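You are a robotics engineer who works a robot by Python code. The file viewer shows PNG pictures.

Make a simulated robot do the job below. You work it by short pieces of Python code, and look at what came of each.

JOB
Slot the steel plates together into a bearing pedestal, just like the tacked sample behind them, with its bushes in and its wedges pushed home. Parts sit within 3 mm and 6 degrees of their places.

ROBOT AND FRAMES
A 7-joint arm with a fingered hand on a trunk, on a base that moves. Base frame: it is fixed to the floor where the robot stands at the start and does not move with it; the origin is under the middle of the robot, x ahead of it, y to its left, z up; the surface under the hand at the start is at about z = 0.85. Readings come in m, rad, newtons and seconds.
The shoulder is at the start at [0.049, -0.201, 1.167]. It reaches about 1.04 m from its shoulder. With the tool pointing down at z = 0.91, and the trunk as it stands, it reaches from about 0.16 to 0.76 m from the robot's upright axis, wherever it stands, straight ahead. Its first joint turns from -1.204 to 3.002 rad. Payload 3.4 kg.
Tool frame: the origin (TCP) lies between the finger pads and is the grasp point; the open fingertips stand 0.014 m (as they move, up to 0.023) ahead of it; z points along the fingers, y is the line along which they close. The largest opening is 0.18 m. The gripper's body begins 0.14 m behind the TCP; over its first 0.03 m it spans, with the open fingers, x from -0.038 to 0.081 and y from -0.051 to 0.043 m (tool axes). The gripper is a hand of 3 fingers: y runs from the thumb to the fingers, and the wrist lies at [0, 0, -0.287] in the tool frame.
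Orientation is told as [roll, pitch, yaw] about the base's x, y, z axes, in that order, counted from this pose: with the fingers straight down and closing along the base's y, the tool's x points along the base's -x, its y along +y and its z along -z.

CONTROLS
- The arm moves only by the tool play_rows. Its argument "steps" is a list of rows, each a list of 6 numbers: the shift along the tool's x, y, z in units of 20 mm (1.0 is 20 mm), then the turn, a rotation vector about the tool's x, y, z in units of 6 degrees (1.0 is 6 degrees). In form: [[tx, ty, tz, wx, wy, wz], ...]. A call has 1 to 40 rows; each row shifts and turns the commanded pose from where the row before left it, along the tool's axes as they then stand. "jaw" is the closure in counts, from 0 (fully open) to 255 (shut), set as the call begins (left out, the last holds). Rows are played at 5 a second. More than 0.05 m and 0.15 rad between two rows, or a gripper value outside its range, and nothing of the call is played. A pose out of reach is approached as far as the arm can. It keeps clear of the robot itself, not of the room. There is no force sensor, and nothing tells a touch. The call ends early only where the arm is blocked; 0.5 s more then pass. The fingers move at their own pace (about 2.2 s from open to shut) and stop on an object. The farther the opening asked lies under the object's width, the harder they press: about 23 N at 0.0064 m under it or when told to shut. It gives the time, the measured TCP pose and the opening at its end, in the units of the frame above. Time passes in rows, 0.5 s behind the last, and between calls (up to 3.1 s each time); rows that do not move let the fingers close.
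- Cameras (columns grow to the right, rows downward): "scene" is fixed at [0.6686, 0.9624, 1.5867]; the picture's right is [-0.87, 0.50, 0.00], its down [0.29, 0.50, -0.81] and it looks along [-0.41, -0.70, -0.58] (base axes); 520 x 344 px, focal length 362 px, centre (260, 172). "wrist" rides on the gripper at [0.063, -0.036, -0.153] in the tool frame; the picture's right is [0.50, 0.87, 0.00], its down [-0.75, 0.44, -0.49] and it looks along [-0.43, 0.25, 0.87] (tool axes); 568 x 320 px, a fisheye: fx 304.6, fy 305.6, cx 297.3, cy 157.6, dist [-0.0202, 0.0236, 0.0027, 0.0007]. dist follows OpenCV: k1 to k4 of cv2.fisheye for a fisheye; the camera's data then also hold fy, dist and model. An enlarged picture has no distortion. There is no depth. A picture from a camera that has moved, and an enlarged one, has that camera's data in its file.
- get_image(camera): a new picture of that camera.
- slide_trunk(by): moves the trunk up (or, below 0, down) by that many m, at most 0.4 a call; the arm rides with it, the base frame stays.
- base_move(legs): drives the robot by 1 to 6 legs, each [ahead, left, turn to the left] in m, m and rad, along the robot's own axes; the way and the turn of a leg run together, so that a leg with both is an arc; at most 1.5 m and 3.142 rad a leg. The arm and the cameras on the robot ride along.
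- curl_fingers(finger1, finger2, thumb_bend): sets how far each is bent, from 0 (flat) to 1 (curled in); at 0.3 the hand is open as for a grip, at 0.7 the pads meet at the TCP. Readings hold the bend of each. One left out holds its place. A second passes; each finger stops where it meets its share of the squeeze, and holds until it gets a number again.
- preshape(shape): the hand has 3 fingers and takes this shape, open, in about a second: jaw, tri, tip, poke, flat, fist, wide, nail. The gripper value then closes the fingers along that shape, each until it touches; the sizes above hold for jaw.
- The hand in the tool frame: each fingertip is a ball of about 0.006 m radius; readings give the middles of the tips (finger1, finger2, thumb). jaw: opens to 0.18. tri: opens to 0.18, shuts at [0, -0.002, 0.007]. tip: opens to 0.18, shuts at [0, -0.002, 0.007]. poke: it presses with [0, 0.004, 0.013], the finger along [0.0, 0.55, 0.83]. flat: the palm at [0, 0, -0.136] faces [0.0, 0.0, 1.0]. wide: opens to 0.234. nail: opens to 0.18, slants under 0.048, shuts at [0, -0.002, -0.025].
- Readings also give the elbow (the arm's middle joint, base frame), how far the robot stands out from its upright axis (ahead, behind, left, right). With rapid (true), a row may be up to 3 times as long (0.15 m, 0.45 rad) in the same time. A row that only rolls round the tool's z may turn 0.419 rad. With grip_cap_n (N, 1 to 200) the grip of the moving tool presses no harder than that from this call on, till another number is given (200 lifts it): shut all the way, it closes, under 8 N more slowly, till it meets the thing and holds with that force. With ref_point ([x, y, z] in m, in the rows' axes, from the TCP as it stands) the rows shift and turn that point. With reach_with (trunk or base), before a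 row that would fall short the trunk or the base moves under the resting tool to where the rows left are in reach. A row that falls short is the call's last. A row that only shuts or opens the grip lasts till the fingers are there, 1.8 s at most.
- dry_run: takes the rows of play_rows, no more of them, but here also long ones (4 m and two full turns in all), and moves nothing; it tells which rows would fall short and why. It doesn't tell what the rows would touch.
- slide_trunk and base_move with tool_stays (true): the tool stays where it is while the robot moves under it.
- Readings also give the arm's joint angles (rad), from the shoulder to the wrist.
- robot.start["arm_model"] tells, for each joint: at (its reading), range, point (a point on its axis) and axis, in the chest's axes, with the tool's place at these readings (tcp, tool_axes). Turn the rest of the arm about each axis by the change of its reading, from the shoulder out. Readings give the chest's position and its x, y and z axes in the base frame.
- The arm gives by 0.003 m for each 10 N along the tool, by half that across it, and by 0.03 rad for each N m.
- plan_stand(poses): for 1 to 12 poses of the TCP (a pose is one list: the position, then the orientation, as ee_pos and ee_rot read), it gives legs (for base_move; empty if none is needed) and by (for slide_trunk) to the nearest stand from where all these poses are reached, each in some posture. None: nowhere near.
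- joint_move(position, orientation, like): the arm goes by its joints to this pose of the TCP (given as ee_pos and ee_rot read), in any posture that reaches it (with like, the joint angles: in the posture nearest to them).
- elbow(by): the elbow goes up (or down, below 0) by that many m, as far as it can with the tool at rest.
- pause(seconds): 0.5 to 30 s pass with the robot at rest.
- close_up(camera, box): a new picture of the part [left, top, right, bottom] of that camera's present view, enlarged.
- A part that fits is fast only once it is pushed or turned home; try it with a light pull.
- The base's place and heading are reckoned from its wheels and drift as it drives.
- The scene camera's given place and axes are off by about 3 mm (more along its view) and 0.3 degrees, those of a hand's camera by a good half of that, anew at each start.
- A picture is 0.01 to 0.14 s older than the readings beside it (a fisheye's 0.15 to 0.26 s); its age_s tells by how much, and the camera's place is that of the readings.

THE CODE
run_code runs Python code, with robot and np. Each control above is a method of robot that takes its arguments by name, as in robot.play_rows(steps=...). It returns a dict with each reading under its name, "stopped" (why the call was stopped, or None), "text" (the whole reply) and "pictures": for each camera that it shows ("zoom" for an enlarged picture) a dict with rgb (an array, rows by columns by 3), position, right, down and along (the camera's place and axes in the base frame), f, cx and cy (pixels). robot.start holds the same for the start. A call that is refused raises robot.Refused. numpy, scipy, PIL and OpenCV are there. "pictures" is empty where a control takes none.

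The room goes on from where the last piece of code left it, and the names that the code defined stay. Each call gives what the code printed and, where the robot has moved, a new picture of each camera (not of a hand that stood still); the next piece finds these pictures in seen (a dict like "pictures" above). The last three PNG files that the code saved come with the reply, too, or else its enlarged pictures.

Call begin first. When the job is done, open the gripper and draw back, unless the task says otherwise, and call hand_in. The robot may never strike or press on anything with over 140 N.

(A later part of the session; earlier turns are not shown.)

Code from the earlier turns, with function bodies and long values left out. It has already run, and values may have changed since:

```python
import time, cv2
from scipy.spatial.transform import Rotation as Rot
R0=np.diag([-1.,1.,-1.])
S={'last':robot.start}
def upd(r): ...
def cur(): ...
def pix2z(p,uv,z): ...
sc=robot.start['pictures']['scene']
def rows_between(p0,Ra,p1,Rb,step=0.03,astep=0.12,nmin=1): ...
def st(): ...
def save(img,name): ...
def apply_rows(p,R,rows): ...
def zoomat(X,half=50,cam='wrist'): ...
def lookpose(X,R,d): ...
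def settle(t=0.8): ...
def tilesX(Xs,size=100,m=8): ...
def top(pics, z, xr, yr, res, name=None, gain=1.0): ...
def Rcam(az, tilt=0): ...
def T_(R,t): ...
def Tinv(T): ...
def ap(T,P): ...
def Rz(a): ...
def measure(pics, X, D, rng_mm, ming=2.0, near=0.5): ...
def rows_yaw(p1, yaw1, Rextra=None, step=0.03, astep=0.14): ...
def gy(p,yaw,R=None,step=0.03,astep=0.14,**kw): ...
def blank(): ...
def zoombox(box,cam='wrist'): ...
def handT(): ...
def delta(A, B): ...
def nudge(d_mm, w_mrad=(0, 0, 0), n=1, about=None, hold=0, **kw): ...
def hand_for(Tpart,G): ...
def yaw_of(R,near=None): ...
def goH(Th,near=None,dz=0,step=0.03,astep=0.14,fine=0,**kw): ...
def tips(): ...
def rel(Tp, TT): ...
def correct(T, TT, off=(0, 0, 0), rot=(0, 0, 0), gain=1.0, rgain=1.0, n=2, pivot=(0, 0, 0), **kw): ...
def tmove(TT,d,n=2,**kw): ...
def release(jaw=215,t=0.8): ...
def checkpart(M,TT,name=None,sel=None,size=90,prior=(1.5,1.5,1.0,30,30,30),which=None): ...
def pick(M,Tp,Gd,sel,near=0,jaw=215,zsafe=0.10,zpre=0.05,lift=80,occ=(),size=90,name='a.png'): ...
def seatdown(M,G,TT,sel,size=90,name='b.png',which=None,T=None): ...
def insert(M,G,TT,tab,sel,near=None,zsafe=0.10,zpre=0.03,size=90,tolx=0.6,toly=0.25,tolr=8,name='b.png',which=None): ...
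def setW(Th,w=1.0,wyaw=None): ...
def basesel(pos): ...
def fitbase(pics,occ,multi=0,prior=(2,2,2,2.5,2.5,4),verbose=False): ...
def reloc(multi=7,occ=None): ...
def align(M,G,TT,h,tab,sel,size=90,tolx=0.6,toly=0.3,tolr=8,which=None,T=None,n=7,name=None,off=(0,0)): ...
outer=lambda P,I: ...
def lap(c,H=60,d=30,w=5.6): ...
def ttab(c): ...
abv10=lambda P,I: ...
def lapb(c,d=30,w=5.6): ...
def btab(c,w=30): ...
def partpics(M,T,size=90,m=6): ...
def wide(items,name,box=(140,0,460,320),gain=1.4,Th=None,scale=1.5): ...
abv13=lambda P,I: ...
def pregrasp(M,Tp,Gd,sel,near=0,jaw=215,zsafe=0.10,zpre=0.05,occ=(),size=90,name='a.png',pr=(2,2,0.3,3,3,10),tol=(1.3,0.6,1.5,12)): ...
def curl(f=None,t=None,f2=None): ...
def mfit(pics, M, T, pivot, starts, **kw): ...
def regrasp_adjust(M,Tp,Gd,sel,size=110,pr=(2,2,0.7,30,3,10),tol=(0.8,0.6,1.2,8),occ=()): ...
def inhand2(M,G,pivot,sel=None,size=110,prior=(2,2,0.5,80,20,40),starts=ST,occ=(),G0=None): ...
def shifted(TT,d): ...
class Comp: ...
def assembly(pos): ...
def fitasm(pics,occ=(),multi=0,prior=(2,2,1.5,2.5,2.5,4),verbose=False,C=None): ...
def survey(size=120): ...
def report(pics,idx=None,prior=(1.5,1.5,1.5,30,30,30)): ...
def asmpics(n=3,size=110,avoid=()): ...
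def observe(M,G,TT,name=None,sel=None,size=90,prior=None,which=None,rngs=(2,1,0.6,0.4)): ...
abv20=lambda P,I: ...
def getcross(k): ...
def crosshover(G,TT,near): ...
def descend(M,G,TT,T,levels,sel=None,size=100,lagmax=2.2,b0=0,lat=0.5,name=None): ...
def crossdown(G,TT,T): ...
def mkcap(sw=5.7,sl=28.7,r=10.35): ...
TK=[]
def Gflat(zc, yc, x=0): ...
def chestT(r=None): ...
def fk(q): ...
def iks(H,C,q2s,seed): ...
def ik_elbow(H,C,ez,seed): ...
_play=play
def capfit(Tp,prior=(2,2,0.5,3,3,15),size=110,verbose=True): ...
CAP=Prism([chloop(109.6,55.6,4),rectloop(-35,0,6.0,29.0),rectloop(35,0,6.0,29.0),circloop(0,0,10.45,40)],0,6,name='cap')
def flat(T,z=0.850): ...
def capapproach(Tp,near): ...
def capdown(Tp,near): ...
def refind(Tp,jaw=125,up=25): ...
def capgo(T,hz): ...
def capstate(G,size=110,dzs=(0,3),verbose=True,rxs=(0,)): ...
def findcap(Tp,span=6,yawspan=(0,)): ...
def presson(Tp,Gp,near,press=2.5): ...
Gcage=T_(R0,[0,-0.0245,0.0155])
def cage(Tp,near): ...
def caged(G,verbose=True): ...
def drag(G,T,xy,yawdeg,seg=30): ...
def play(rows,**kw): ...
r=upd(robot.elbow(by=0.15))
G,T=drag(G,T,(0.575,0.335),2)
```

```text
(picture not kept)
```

```python
print(pix2z(sc,[(370,165),(325,135),(448,120)],0.0))
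nudge([0,0,40],n=3)
r=upd(robot.base_move(legs=[[-0.13,0.0,0.0]])); print(r['stopped'],r['robot x, y, heading'],r['ee_pos']); settle(0.8)
R=Rcam(180,-10); gy(lookpose([0.33,0.345,0.85],R,0.26),150,R,jaw=100); settle(0.8); st(); print(S['last']['elbow'])
T=findcap(TK[0],6,(0,)); print(delta(TK[0],T))
pics=tilesX([[0.25,0.28,0.85],[0.25,0.43,0.85],[0.46,0.30,0.85],[0.46,0.39,0.85]],110)
im=top(pics,0.85,(0.24,0.47),(0.24,0.46),0.00028,'a.png',gain=1.2)
```

```text
[[-1.2206 -0.6064  0.    ]
 [-1.2101 -1.1483  0.    ]
 [-2.3889 -0.793   0.    ]]
None [-0.1372, 0.3109, 0.004] [0.4407, 0.3604, 0.9633]
pos [0.3727, 0.3444, 0.9339] rot [-0.089, 0.155, 2.614] w 0.1085 t 1096.8 q [1.847, 0.38, -1.723, 1.745, -1.578, 1.431, 0.318]
[0.2718, -0.0023, 1.2612]
found 250 / 374  t [399.33 345.89 850.61] rpy deg [0.02 0.03 0.86]
[-1.5497  0.6297  0.      0.      0.     -2.1259]
at 1097 s; pictures: scene, wrist, a.png
```

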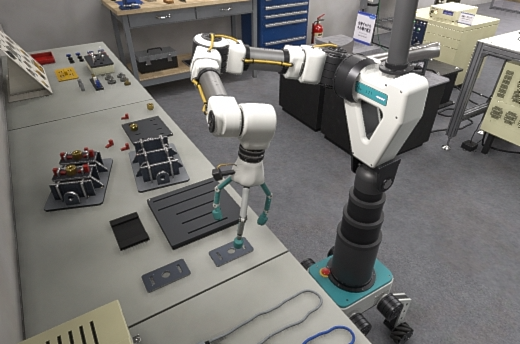

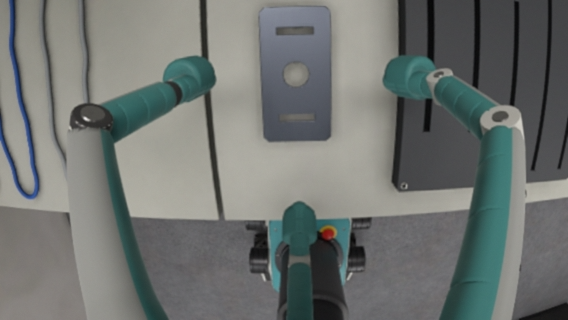

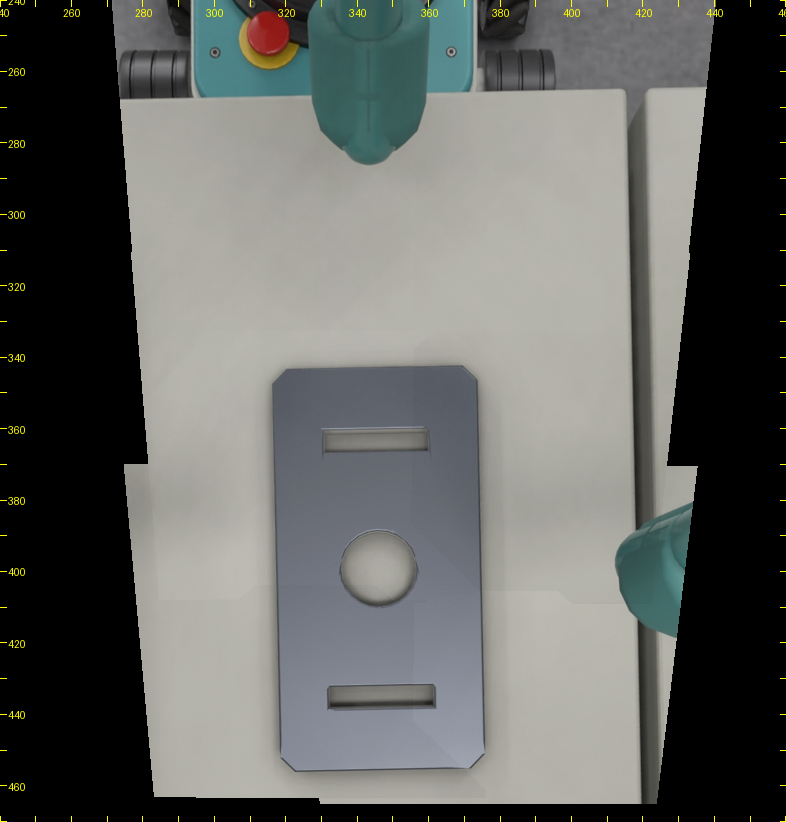

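```python
TK[0]=T@T_(Rz(np.pi),[0,0,0])
G=cage(TK[0],181); G,T=caged(G)
G,T=drag(G,T,(0.30,0.345),181.2)
def edge_x(T,side=(-0.05,0.05)):
    # table's front edge in the cap-aligned frame, from pictures on both sides of the cap
    Th=handT(); ys=[]
    pics=[zoomat([0.2662-0.02*s,T[1,3]+s,0.85],45) for s in side]; 
    X=np.array([[0.2662-0.02*(T[1,3]+s+e-0.345),T[1,3]+s+e,0.85] for s in side for e in np.linspace(-0.012,0.012,17)]); D=np.tile([-0.02,1,0],(len(X),1))
    ok,Pn,O,Gs=measure(pics,X,D,4.0,4.0,near=0.2)
    off=-((X-O)*Pn).sum(1)[ok]/Pn[ok,0]; print('edge offset mm',np.round(np.percentile(off*1000,[10,50,90]),1),ok.sum())
    return 0.2662-0.02*(T[1,3]-0.345)+np.median(off)
xe=edge_x(T); print('centre inside by',(T[0,3]-xe)*1000); st(); print(S['last']['elbow'])
wide([(CAP,handT()@G)],'a.png',scale=1.2)
```

```text
cap inl 524 / 702 / 835 rms 0.075 dx [ 0.81 -0.57  1.05 -1.07 -1.98  6.16] sd [0.03 0.03 0.12 2.69 1.88 0.85]
[  0.8 -25.   23.9] [399.6 345.9 849.6] [0.3997, 0.3219, 0.8733]
[ -0.  -25.   19.1] [400.1 346.2 849.8] [0.4008, 0.3222, 0.8689]
[ -0.7 -24.9  15.6] [400.5 345.9 850. ] [0.4017, 0.3225, 0.8658]
cap in hand [ -0.6 -25.   14.8] [   0.     0.6 -178.9] wz 850.3 278 / 478 tcp 0.8653 w 0.0257 tips [[17.5, 10.3, 8.5], [-18.4, 9.5, 7.8], [-0.4, -20.3, 7.6]]
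caged [ -0.7 -25.   15.3] dyaw 0.3 world [400.6 345.9 849.8] yaw -178.9 194 / 381
caged [  5.4 -24.4  15.5] dyaw -1.1 world [375.8 345.7 849.5] yaw 179.8 205 / 385
caged [  5.6 -25.   15.4] dyaw -2.8 world [345.4 345.7 851.2] yaw 178.8 205 / 385
caged [  6.5 -24.8  16.1] dyaw -5.7 world [316.6 344.1 850.8] yaw 177.3 208 / 385
caged [  6.4 -24.7  16.1] dyaw -8.1 world [300.1 345.1 850.2] yaw 178.9 209 / 388
edge offset mm [1.1 1.2 1.2] 17
centre inside by 32.74666148511912
pos [0.2975, 0.3206, 0.8663] rot [-0.002, 0.004, -3.016] w 0.0265 t 1114.4 q [1.719, 0.449, -1.756, 1.855, -1.555, 1.405, -0.293]
[0.2653, -0.0275, 1.214]
at 1114 s; pictures: scene, wrist, a.png
```

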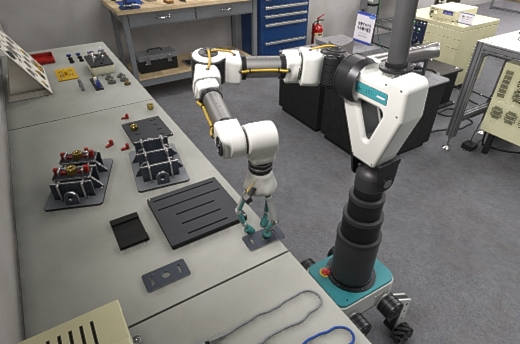

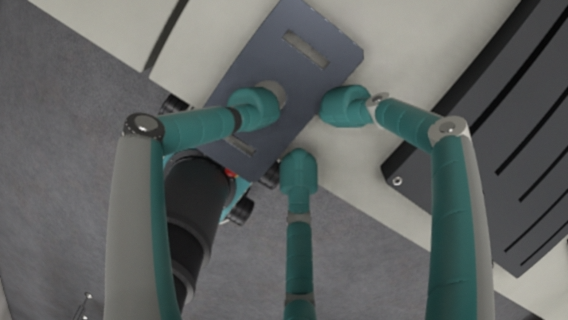

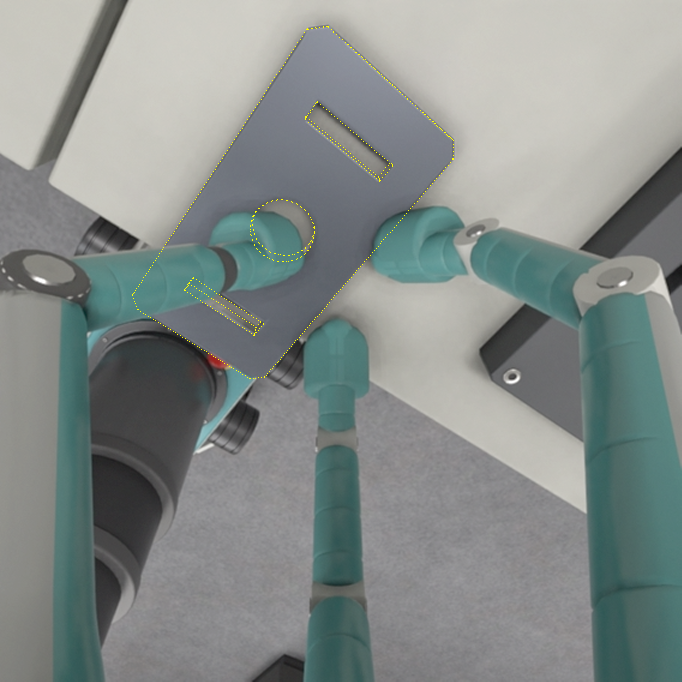

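```python
G,T=drag(G,T,(T[0,3]-0.012,0.345),181.2,seg=15)
xe=edge_x(T); m=(T[0,3]-xe)*1000; print('inside',m)
G,T=drag(G,T,(T[0,3]-(m-11.5)/1000,0.345),181.2,seg=15)
xe=edge_x(T); print('inside',(T[0,3]-xe)*1000)
nudge([3,0,0]); nudge([0,0,50],n=6); play([[0.]*6],jaw=135); settle(0.6)
T=findcap(flat(T),2); TK[0]=T; xe=edge_x(T); print('inside',(T[0,3]-xe)*1000)
wide([(CAP,T)],'a.png',scale=1.2)
```

```text
caged [  6.1 -25.1  15.2] dyaw -6.8 world [287.9 344.9 850.7] yaw -177.5 198 / 385
edge offset mm [0.7 0.7 0.8] 21
inside 20.977643390547584
caged [  5.5 -24.5  15.2] dyaw -3.9 world [278.8 344.2 849.8] yaw -175.8 196 / 384
edge offset mm [1.3 1.3 1.9] 30
inside 11.283780697049606
found 286 / 389  t [277.97 344.74 849.6 ] rpy deg [   0.01    0.03 -175.85]
edge offset mm [0.3 0.3 0.4] 34
inside 11.43258257349028
at 1122 s; pictures: scene, wrist, a.png
```

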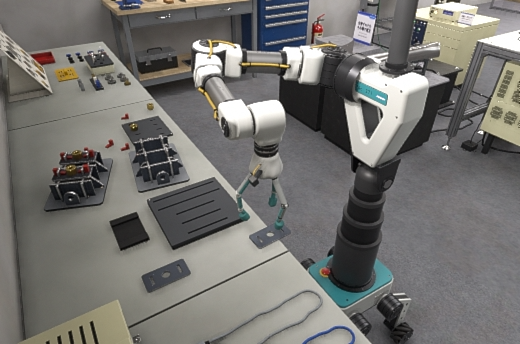

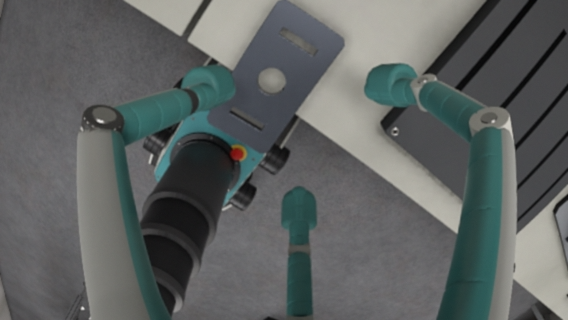

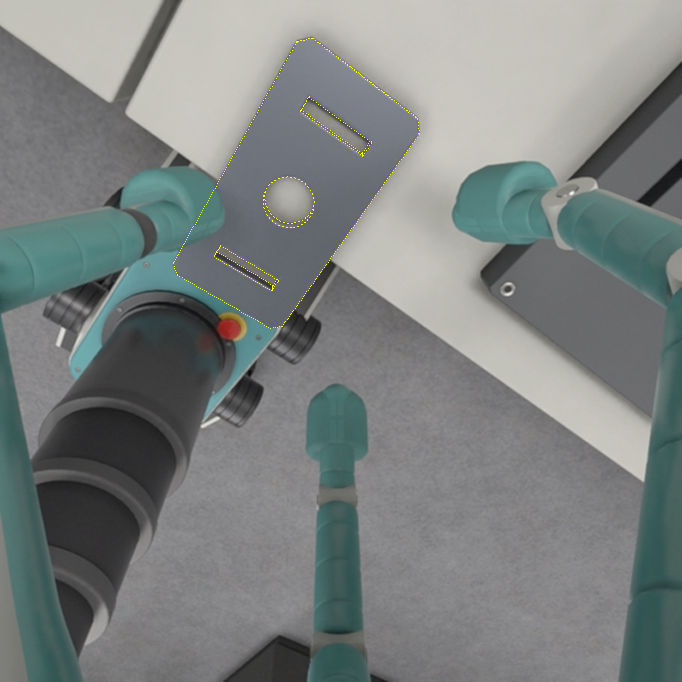

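```python
Gv=T_(R0@Rz(np.radians(-90)),[0,0.0425,0.0098])
def vgrip_pre(Tp):
    goH(hand_for(Tp,Gv),near=274,dz=0.045,grip_cap_n=16); curl(0.543,0.63)
    goH(hand_for(Tp,Gv),dz=0.025,fine=1); settle(0.6); st(); print(S['last']['elbow'])
    T,pics=capfit(Tp,prior=(3,3,1,3,3,30))
    if np.linalg.norm((T-Tp)[:2,3])>0.005: raise RuntimeError('cap moved')
    for hz in (13,6,2,0,0):
        Th=pics[0]['Th']; d=delta(Th,hand_for(flat(T,T[2,3]),Gv)); d[2]+=hz
        if hz==0 and abs(d[2])<0.6 and np.hypot(d[0],d[1])<0.8: break
        nudge(d[:3]*[0.8,0.8,0.9 if hz==0 else 1],d[3:]*0.7*(np.abs(d[3:]).max()>6),n=3); settle(0.6)
        T,pics=capfit(T,prior=(2,2,1,3,3,15),verbose=False); G=Tinv(pics[0]['Th'])@T; print(np.round(G[:3,3]*1000,1),np.round(rel(G,Gv)[3:]),np.round(T[:3,3]*1000,1),S['last']['ee_pos'])
    tips(); return T,G
T,G=vgrip_pre(TK[0])
wide([(CAP,T)],'a.png',scale=1.2)
z=zoomat(T[:3,3]+[-0.03,0,0.01],25,'scene'); save(cv2.resize(z['rgb'],None,fx=1.4,fy=1.4,interpolation=cv2.INTER_CUBIC),'c.png')
```

```text
curl 0.543 0.63 [0.54, 0.54, 0.63] None w 0.0423 tips [[36.9, 21.5, 6.8], [-36.7, 21.4, 6.9], [0.9, -22.2, 7.5]]
pos [0.2364, 0.3415, 0.8867] rot [0.0, -0.003, -1.497] w 0.0423 t 1128.9 q [1.719, 0.391, -1.703, 1.988, -1.552, 1.454, -1.621]
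[0.2736, -0.0044, 1.2174]
cap inl 546 / 848 / 930 rms 0.075 dx [ 1.24 -0.28  0.8  -2.36  2.55 -0.35] sd [0.06 0.05 0.15 2.02 1.88 0.77]
[-0.5 42.1 22.9] [-1. -3.  2.] [277.5 345.1 849.8] [0.235, 0.3437, 0.8722]
[ 0.2 42.7 14.7] [-1. -3.  2.] [278.  344.8 849.5] [0.235, 0.3426, 0.8637]
[-0.2 42.4 11.8] [-3. -2.  2.] [278.7 344.  850.2] [0.237, 0.3416, 0.861]
[ 0.8 42.3  9.5] [-3. -2.  2.] [278.7 344.2 849.3] [0.2363, 0.3408, 0.8587]
w 0.0423 tips [[36.9, 21.5, 6.8], [-36.7, 21.4, 6.9], [0.9, -22.2, 7.5]]
at 1135 s; pictures: scene, wrist, a.png, c.png
```

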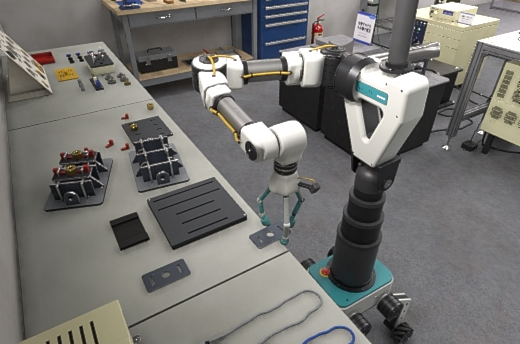

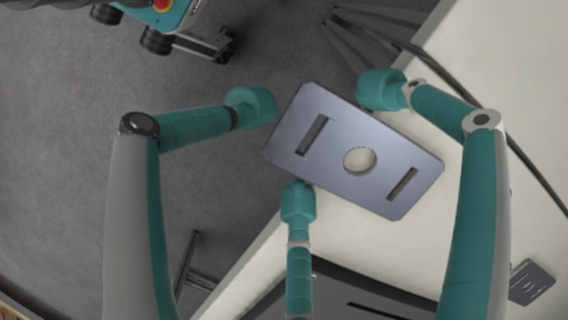

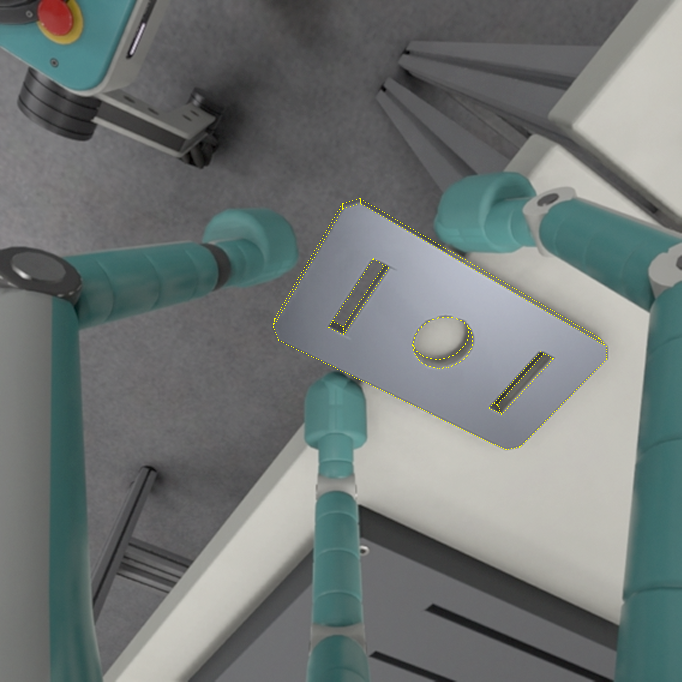

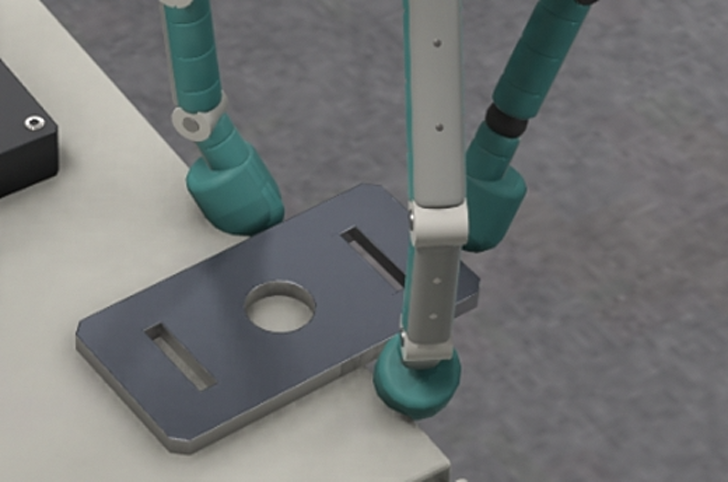

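```python
curl(0.555,0.645); G=capstate(G,dzs=(0,))
curl(0.60,0.668); G=capstate(G,dzs=(0,-2))
wide([(CAP,handT()@G)],'a.png',scale=1.2)
```

```text
curl 0.555 0.645 [0.55, 0.55, 0.64] None w 0.0385 tips [[34.9, 19.5, 7.2], [-35.4, 20.4, 7.6], [-0.5, -19.9, 6.5]]
cap in hand [ 0.8 42.3  9.6] [   0.    -0.  -175.8] wz 849.2 371 / 531 tcp 0.8588 w 0.0385 tips [[34.9, 19.5, 7.2], [-35.4, 20.4, 7.6], [-0.5, -19.9, 6.5]]
curl 0.6 0.668 [0.56, 0.56, 0.66] None w 0.0324 tips [[31.5, 19.2, 7.7], [-31.9, 18.8, 7.9], [0.9, -13.9, 7.2]]
cap in hand [ 0.3 44.3  9.4] [  -0.3    0.1 -175.9] wz 849.6 393 / 531 tcp 0.8589 w 0.0324 tips [[31.5, 19.2, 7.7], [-31.9, 18.8, 7.9], [0.9, -13.9, 7.2]]
at 1138 s; pictures: scene, wrist, a.png
```

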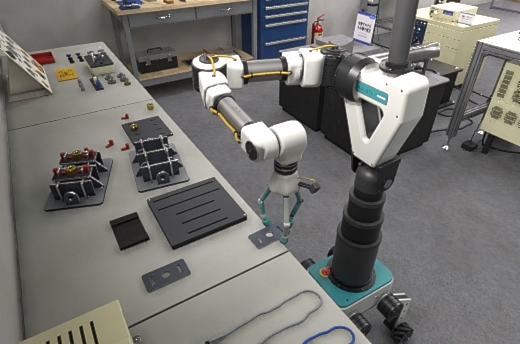

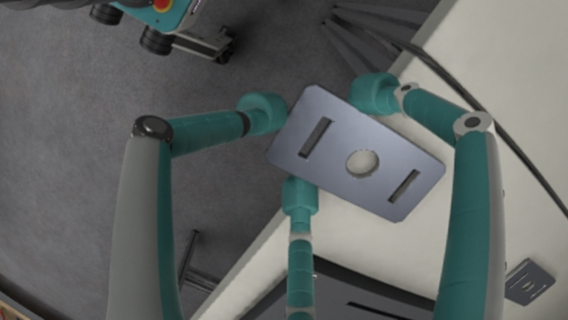

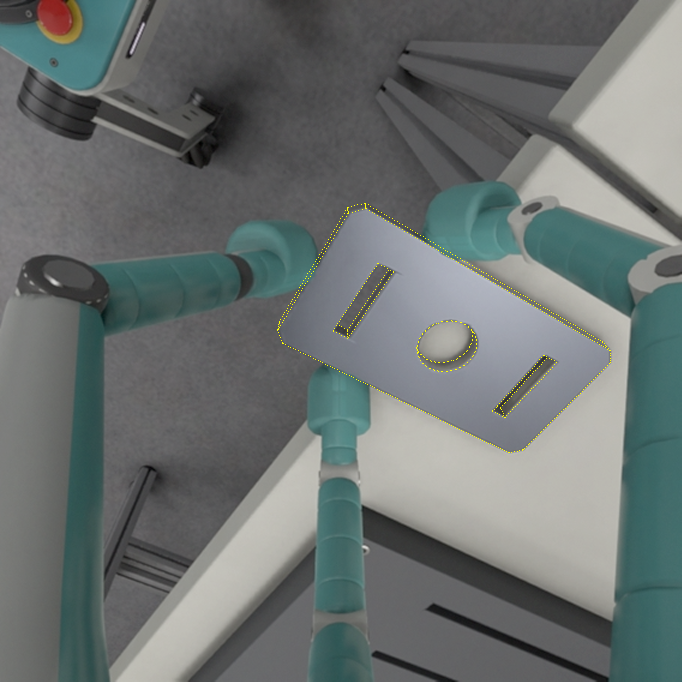

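```python
for i in range(4):
    nudge([0,0,1.5]); settle(0.5); G=capstate(G,dzs=(0,2))
    if G[2,3]>0.0125: break
wide([(CAP,handT()@G)],'a.png',scale=1.2)
z=zoomat(T[:3,3]+[-0.01,0,0.01],25,'scene'); save(cv2.resize(z['rgb'],None,fx=1.4,fy=1.4,interpolation=cv2.INTER_CUBIC),'c.png')
```

```text
cap in hand [ 0.4 44.8 10.2] [  -0.3   -0.  -175.8] wz 850.0 417 / 531 tcp 0.8602 w 0.0323 tips [[31.5, 19.2, 7.7], [-31.9, 18.8, 7.9], [0.9, -13.9, 7.2]]
cap in hand [ 0.1 44.9 10.5] [  -0.3   -1.4 -176.2] wz 852.1 386 / 531 tcp 0.8621 w 0.0323 tips [[32.2, 21.2, 8.1], [-31.9, 18.8, 7.9], [0.9, -13.9, 7.2]]
cap in hand [ 0.2 45.  11.1] [  -0.3   -2.4 -176. ] wz 851.9 378 / 531 tcp 0.8637 w 0.0319 tips [[32.2, 21.2, 8.1], [-31.9, 18.8, 7.9], [0.9, -13.9, 7.2]]
cap in hand [ 0.1 45.2 11.9] [  -0.3   -3.2 -176.1] wz 852.8 366 / 530 tcp 0.8649 w 0.0317 tips [[32.2, 21.2, 8.1], [-31.9, 18.8, 7.9], [0.4, -13.6, 6.7]]
at 1142 s; pictures: scene, wrist, a.png, c.png
```

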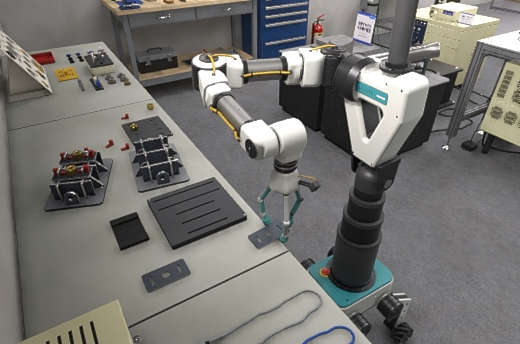

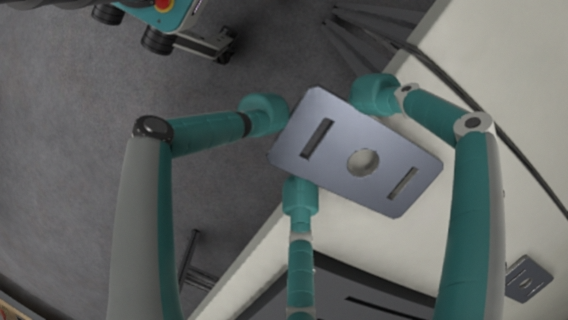

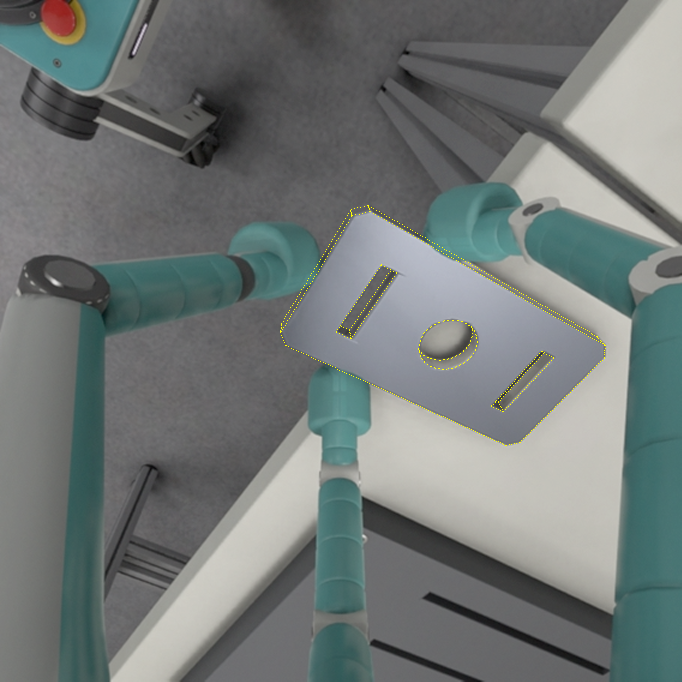

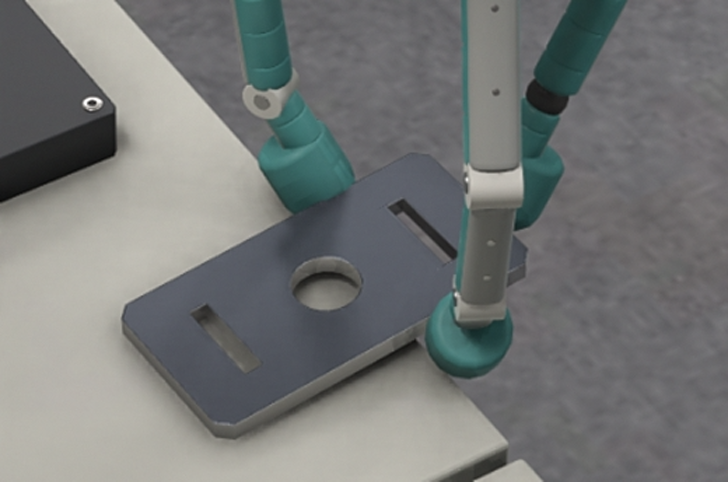

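```python
nudge([0,0,2]); settle(0.5); G=capstate(G,dzs=(0,2))
nudge([0,0,2]); settle(0.5); G=capstate(G,dzs=(0,2))
nudge([0,0,2]); settle(0.5); G=capstate(G,dzs=(0,2))
wide([(CAP,handT()@G)],'a.png',scale=1.2)
```

```text
cap in hand [ 0.7 45.6 12.3] [   0.2   -5.1 -176. ] wz 855.5 379 / 530 tcp 0.8682 w 0.0311 tips [[32.2, 21.2, 8.1], [-31.9, 18.8, 7.9], [-0.9, -13.3, 6.0]]
cap in hand [ 0.6 45.8 13.1] [   0.2   -6.4 -176.2] wz 856.6 386 / 529 tcp 0.8689 w 0.0308 tips [[32.2, 21.2, 8.1], [-31.9, 18.8, 7.9], [-0.2, -12.0, 5.9]]
cap in hand [ 0.5 46.2 13.8] [   0.2   -7.2 -176.3] wz 858.0 381 / 529 tcp 0.8714 w 0.0308 tips [[32.2, 21.2, 8.1], [-31.9, 18.8, 7.9], [-0.2, -12.0, 5.9]]
at 1146 s; pictures: scene, wrist, a.png
```

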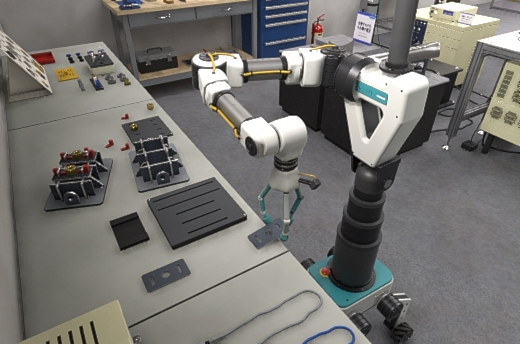

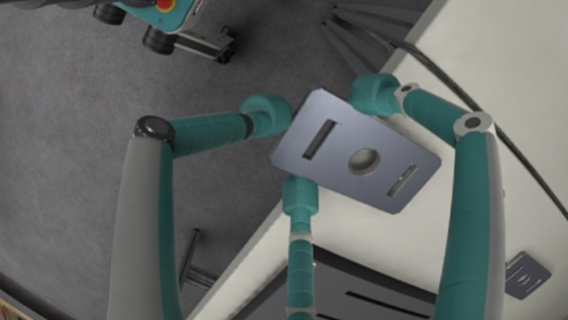

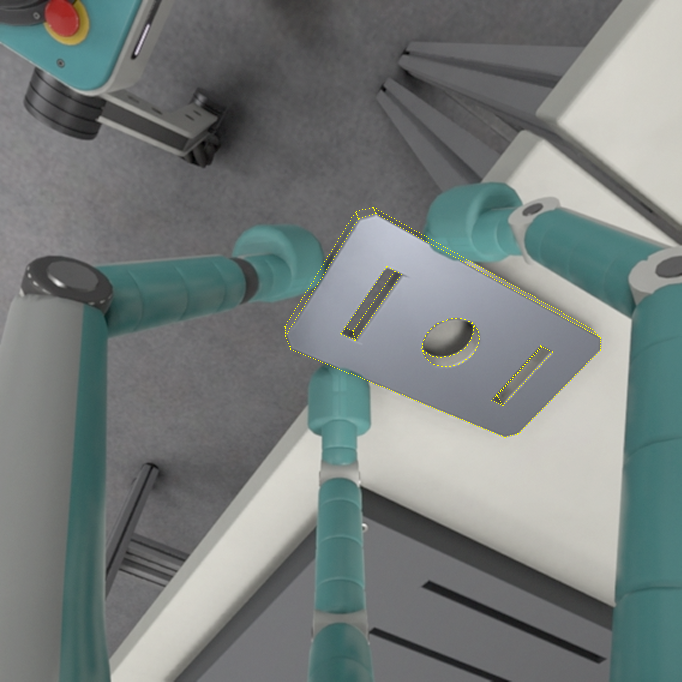

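```python
for i in range(3):
    nudge([3,0,2]); settle(0.5); G=capstate(G,dzs=(0,2)); print('far end z %.1f'%(ap(S['capT'],[-0.055,0,0])[2]*1000))
    if rel(G,Gv)[4]<-200 or rel(G,Gv)[4]>200: break
wide([(CAP,handT()@G)],'a.png',scale=1.2)
```

```text
cap in hand [ 0.7 46.3 15.2] [   0.1   -8.9 -176.1] wz 858.4 374 / 529 tcp 0.8739 w 0.0303 tips [[32.2, 21.2, 8.1], [-31.9, 18.8, 7.9], [0.2, -11.4, 5.7]]
far end z 849.8
cap in hand [ 0.5 46.4 15.9] [   0.1   -9.8 -176.3] wz 859.4 399 / 528 tcp 0.875 w 0.0302 tips [[32.2, 21.2, 8.1], [-31.9, 18.8, 7.9], [0.2, -11.4, 5.7]]
far end z 850.1
cap in hand [ 0.4 46.5 17.1] [   0.2  -11.1 -176.4] wz 861.5 408 / 525 tcp 0.8782 w 0.0299 tips [[32.3, 20.4, 8.0], [-31.9, 18.8, 7.9], [0.2, -11.4, 5.7]]
far end z 850.8
at 1149 s; pictures: scene, wrist, a.png
```

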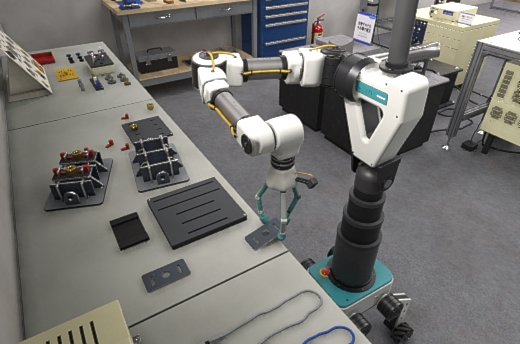

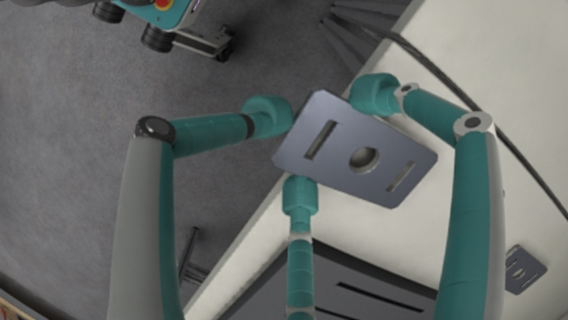

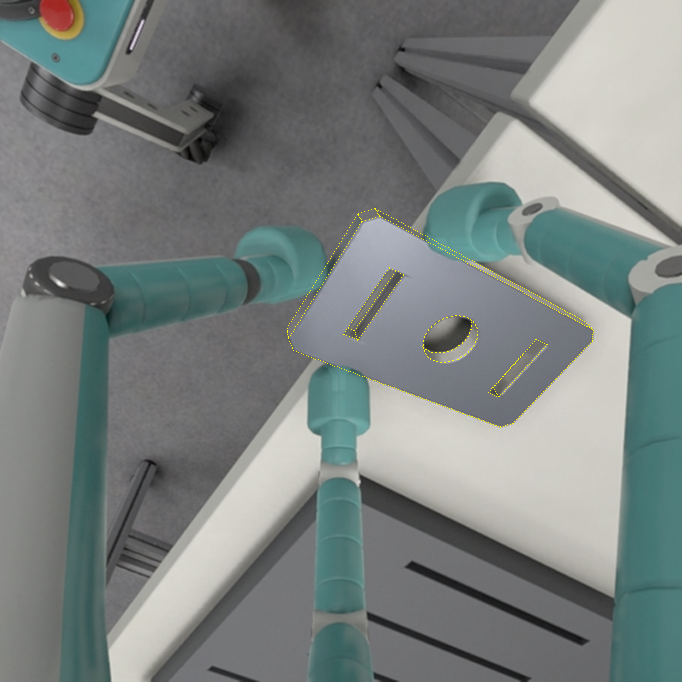

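```python
def hinge(G):
    G=capstate(G,dzs=(0,2),verbose=False); T=S['capT']
    ax=G[:3,0]; s=(0.020-G[1,3])/ax[1]; zb=(G[2,3]+s*ax[2])*1000
    print('centre',np.round(T[:3,3]*1000,1),'rpy',np.round(Rot.from_matrix(T[:3,:3]).as_euler('xyz',degrees=True),1),'grip at %.1f, bottom z in hand %.1f'%(s*1000,zb),'far z %.1f'%(ap(T,[-0.055,0,0])[2]*1000),'w',S['last']['grip_width'])
    return G,T,zb
G,T,zb=hinge(G)
for i in range(3):
    nudge([30,0,0],n=8); settle(0.5); G,T,zb=hinge(G)
    if zb>13.2: break
wide([(CAP,handT()@G)],'a.png',scale=1.2)
```

```text
centre [292.2 344.5 861.3] rpy [   0.4  -11.1 -176.4] grip at 27.1, bottom z in hand 12.0 far z 850.7 w 0.0299
centre [321.9 344.4 861. ] rpy [   0.1  -10.9 -176.3] grip at 27.3, bottom z in hand 11.5 far z 850.5 w 0.0299
centre [350.7 344.4 860. ] rpy [   0.1  -10.5 -176.3] grip at 27.2, bottom z in hand 11.2 far z 850.0 w 0.0299
centre [381.3 343.8 860.8] rpy [   0.1  -11.4 -176.3] grip at 27.2, bottom z in hand 11.4 far z 849.9 w 0.0299
at 1157 s; pictures: scene, wrist, a.png
```

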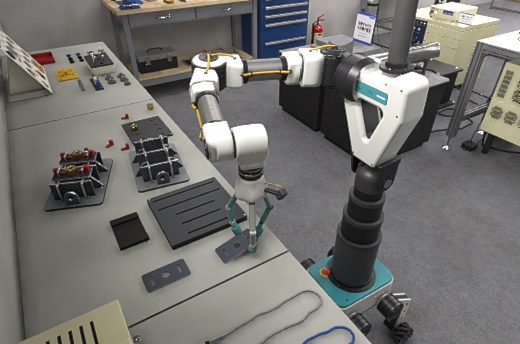

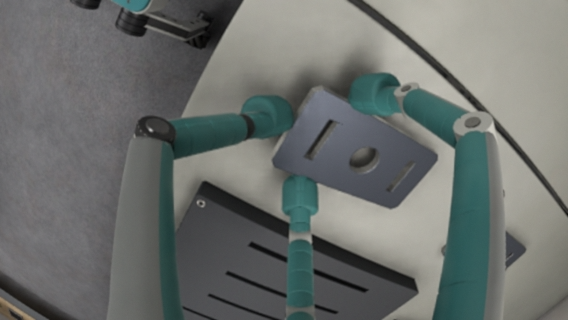

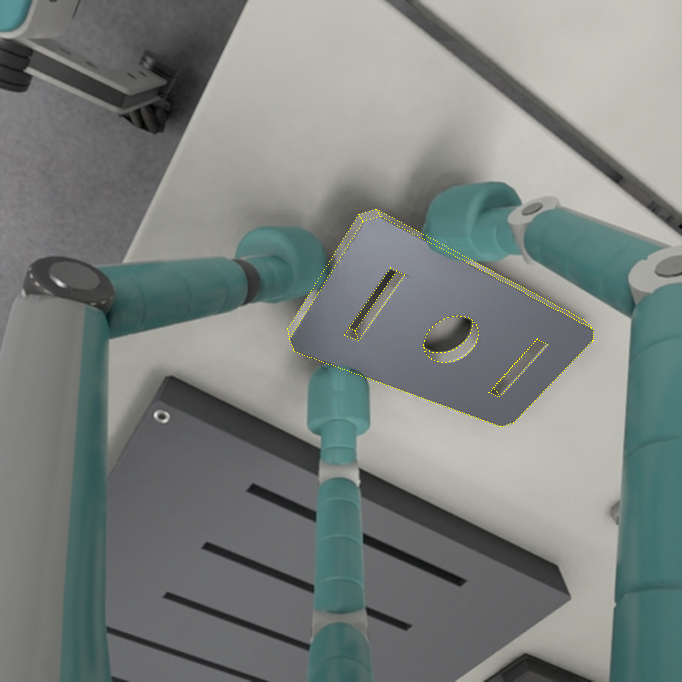

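```python
def capyaw(T): return np.degrees(np.arctan2(T[1,0],T[0,0]))
z0=S['last']['ee_pos'][2]
for i in range(6):
    dz=np.clip((z0-S['last']['ee_pos'][2])*1000*0.5,-1,1)
    d=np.r_[(np.array([0.385,0.345])-T[:2,3])*1000*0.7,dz]
    a=-np.radians(272.5/6)
    Th=handT(); rows=[]; p,R=Th[:3,3].copy(),Th[:3,:3].copy(); c=T[:3,3].copy()
    for k in range(10):
        Rw=Rz(a/10); p1=c+Rw@(p-c)+d/1e4; c=c+d/1e4; rows+=rows_between(p,R,p1,Rw@R); p,R=p1,Rw@R
    play(rows); S['yaw']+=np.degrees(a); settle(0.5); G,T,zb=hinge(G)
    if zb>13.3: break
st(); print(S['last']['elbow'])
wide([(CAP,handT()@G)],'a.png',scale=1.2)
```

```text
centre [383.9 345.7 862. ] rpy [  0.1 -11.3 139.1] grip at 27.5, bottom z in hand 11.5 far z 851.1 w 0.0297
centre [385.2 346.4 860.5] rpy [  0.2 -10.5  94.2] grip at 27.5, bottom z in hand 11.6 far z 850.5 w 0.0375
centre [385.4 345.2 858.5] rpy [  2.  -11.5  48.2] grip at 26.0, bottom z in hand 13.7 far z 847.5 w 0.0318
pos [0.4149, 0.3814, 0.8768] rot [-0.002, -0.007, 2.413] w 0.0318 t 1165.7 q [1.695, 0.243, -1.717, 1.365, -1.494, 1.445, 0.276]
[0.2897, 0.049, 1.2067]
at 1166 s; pictures: scene, wrist, a.png
```

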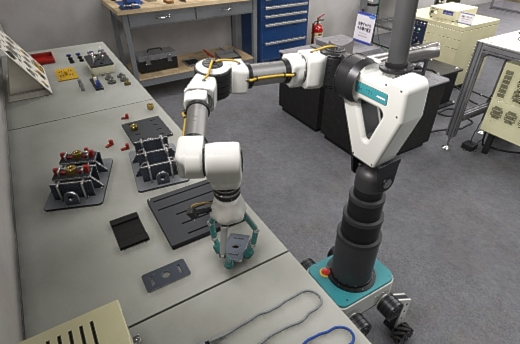

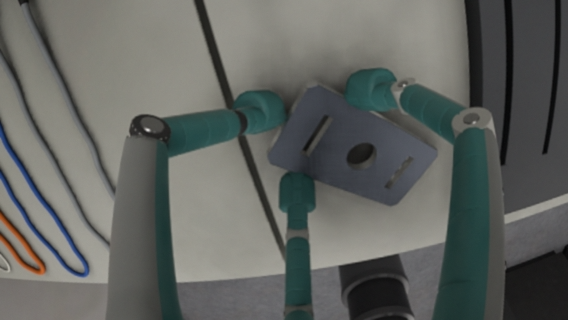

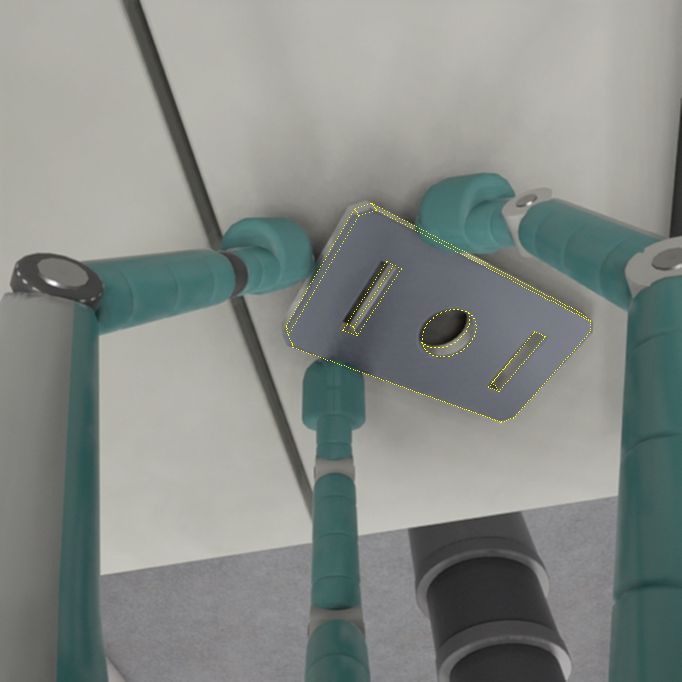

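```python
print(st())
```

```text
pos [0.4149, 0.3814, 0.8768] rot [-0.002, -0.007, 2.413] w 0.0318 t 1165.7 q [1.695, 0.243, -1.717, 1.365, -1.494, 1.445, 0.276]
None
at 1166 s; pictures: none, as the robot has not moved
```

```python
G=capstate(G,dzs=(-2,0,2),rxs=(-40,0,40))
G,T,zb=hinge(G)
wide([(CAP,T)],'a.png',box=(100,0,568,320))
r=robot.get_image(camera='scene'); save(cv2.resize(r['pictures']['scene']['rgb'],None,fx=2,fy=2,interpolation=cv2.INTER_CUBIC),'b.png')
print(S['last']['bend'])
```

```text
cap in hand [ 2.3 43.2 16.4] [  0.2 -10.7  48.8] wz 860.9 435 / 528 tcp 0.8768 w 0.0318 tips [[32.4, 17.3, 7.7], [-31.1, 16.8, 7.8], [-0.7, -16.6, 6.9]]
centre [387.6 346.3 860.9] rpy [  0.2 -10.8  48.8] grip at 23.6, bottom z in hand 12.0 far z 850.6 w 0.0318
[0.56, 0.57, 0.66]
at 1166 s; pictures: a.png, b.png
```

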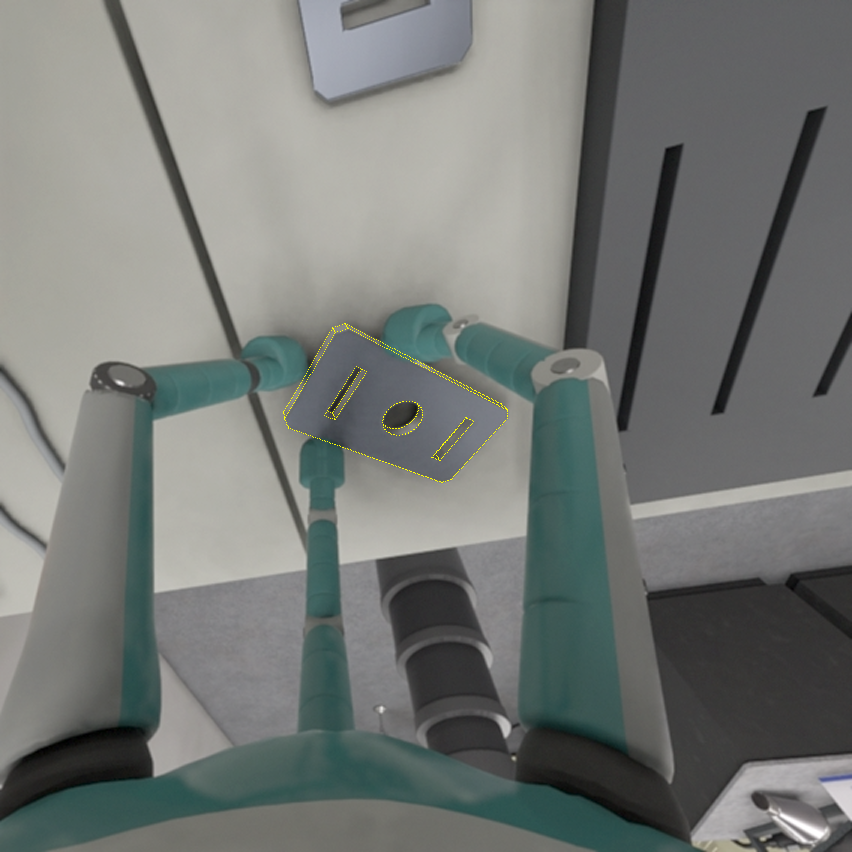

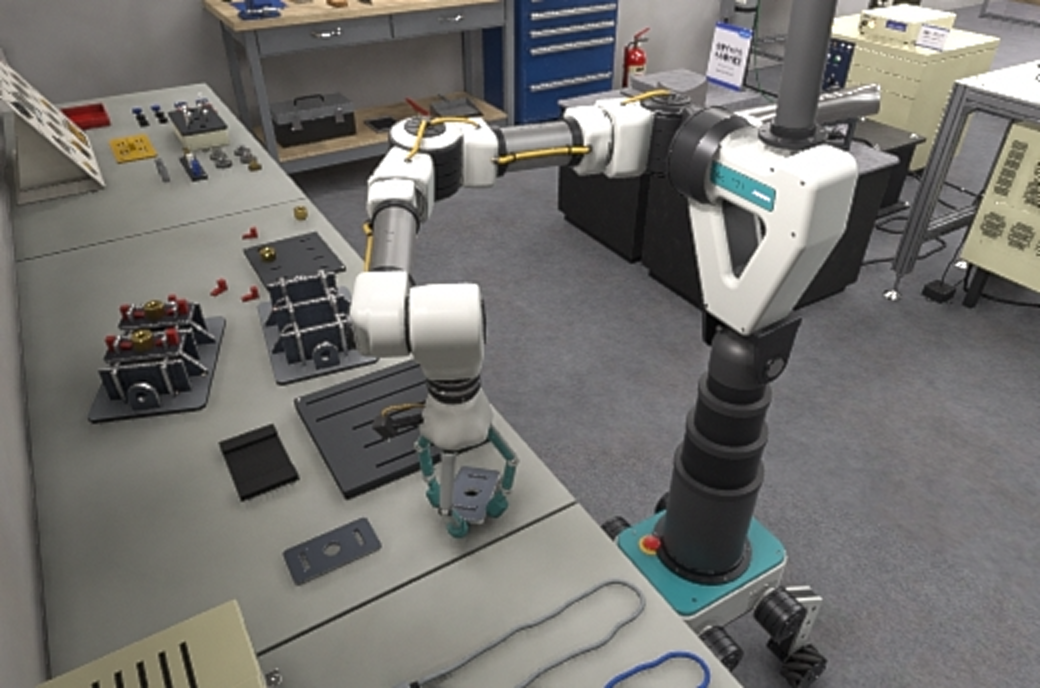

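```python
def hinge(G):
    G=capstate(G,dzs=(-2,0,2),rxs=(-30,0,30),verbose=False); T=S['capT']
    ax=G[:3,0]; s=(0.020-G[1,3])/ax[1]; zb=(G[2,3]+s*ax[2])*1000
    print('centre',np.round(T[:3,3]*1000,1),'rpy',np.round(Rot.from_matrix(T[:3,:3]).as_euler('xyz',degrees=True),1),'grip at %.1f, bottom z in hand %.1f'%(s*1000,zb),'far z %.1f'%(ap(T,[-0.055,0,0])[2]*1000),'w',S['last']['grip_width'])
    return G,T,zb
print(z0)
def swing(G,T,deg,n=12,xy=None,zt=0.8775):
    d=[0,0,np.clip((zt-S['last']['ee_pos'][2])*1000,-1,1)]
    if xy is not None: d[:2]=np.clip((np.array(xy)-T[:2,3])*1000,-10,10)
    nudge(d,[0,0,np.radians(deg)*1000],n=n,about=T[:3,3]); S['yaw']+=deg; settle(0.6)
    G,T,zb=hinge(G); st(); print(S['last']['elbow'])
    return G,T,zb
for i in range(2):
    G,T,zb=swing(G,T,-45.9)
    if zb>13.3: break
wide([(CAP,T)],'a.png',box=(100,0,568,320))
```

```text
0.8774
centre [387.8 346.1 861.5] rpy [  0.  -11.9   2.7] grip at 23.6, bottom z in hand 12.1 far z 850.1 w 0.0318
pos [0.431, 0.3509, 0.879] rot [-0.002, -0.007, 1.609] w 0.0318 t 1169.3 q [1.721, 0.302, -1.751, 1.372, -1.47, 1.424, 1.019]
[0.2824, 0.0283, 1.2158]
centre [387.3 345.6 860.8] rpy [  0.  -11.  -42.5] grip at 23.8, bottom z in hand 12.4 far z 850.4 w 0.0318
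pos [0.4204, 0.3182, 0.8777] rot [0.0, -0.006, 0.812] w 0.0318 t 1172.7 q [1.754, 0.38, -1.792, 1.463, -1.456, 1.396, 1.822]
[0.2765, -0.0023, 1.2248]
at 1173 s; pictures: scene, wrist, a.png
```

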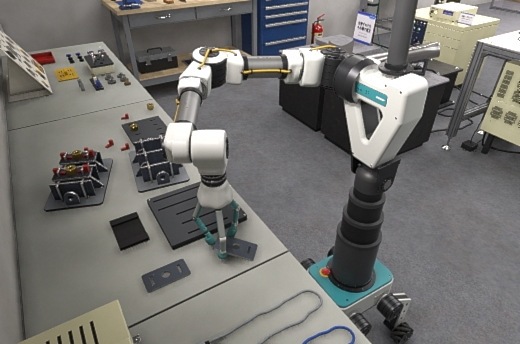

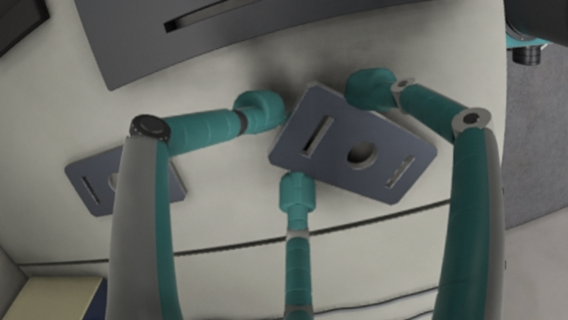

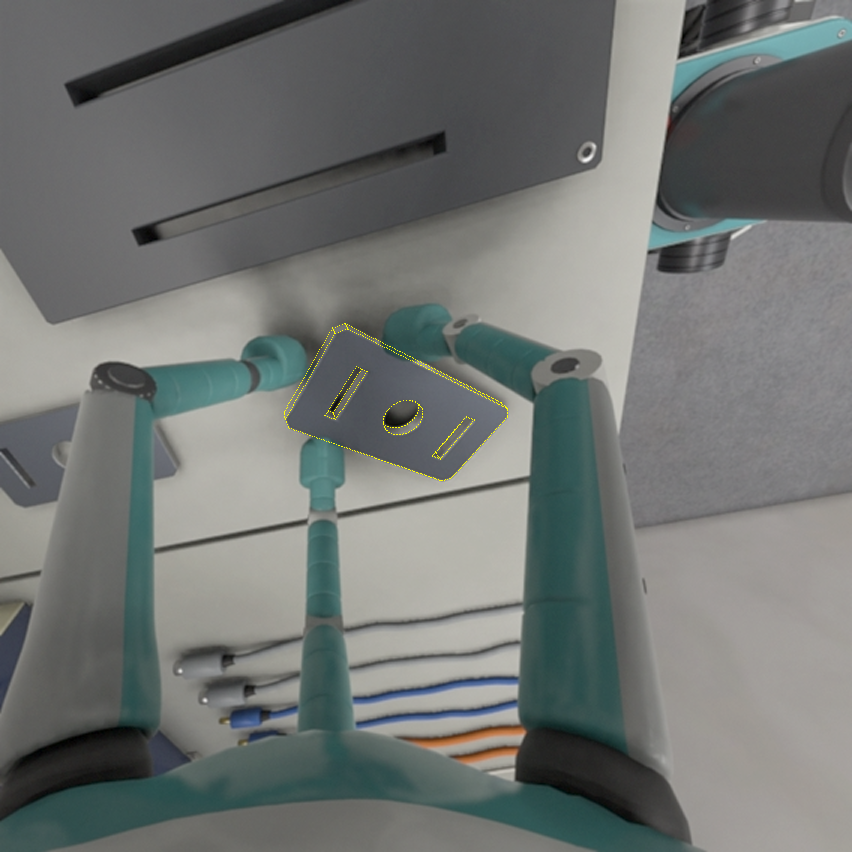

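```python
G,T,zb=swing(G,T,-46.3,xy=(0.387,0.350))
wide([(CAP,T)],'a.png',box=(100,0,568,320))
pics=[zoombox([100,0,420,320])]
top(pics,0.870,(0.29,0.50),(0.20,0.42),0.0003,'b.png',gain=1.3)
```

```text
centre [386.5 351.  860.2] rpy [  0.1 -10.2 -88.7] grip at 23.9, bottom z in hand 12.4 far z 850.5 w 0.0318
pos [0.3894, 0.3083, 0.8759] rot [-0.002, -0.008, 0.005] w 0.0318 t 1176.1 q [1.777, 0.428, -1.815, 1.59, -1.464, 1.382, 2.707]
[0.2681, -0.0206, 1.2314]
at 1176 s; pictures: scene, wrist, a.png, b.png
```

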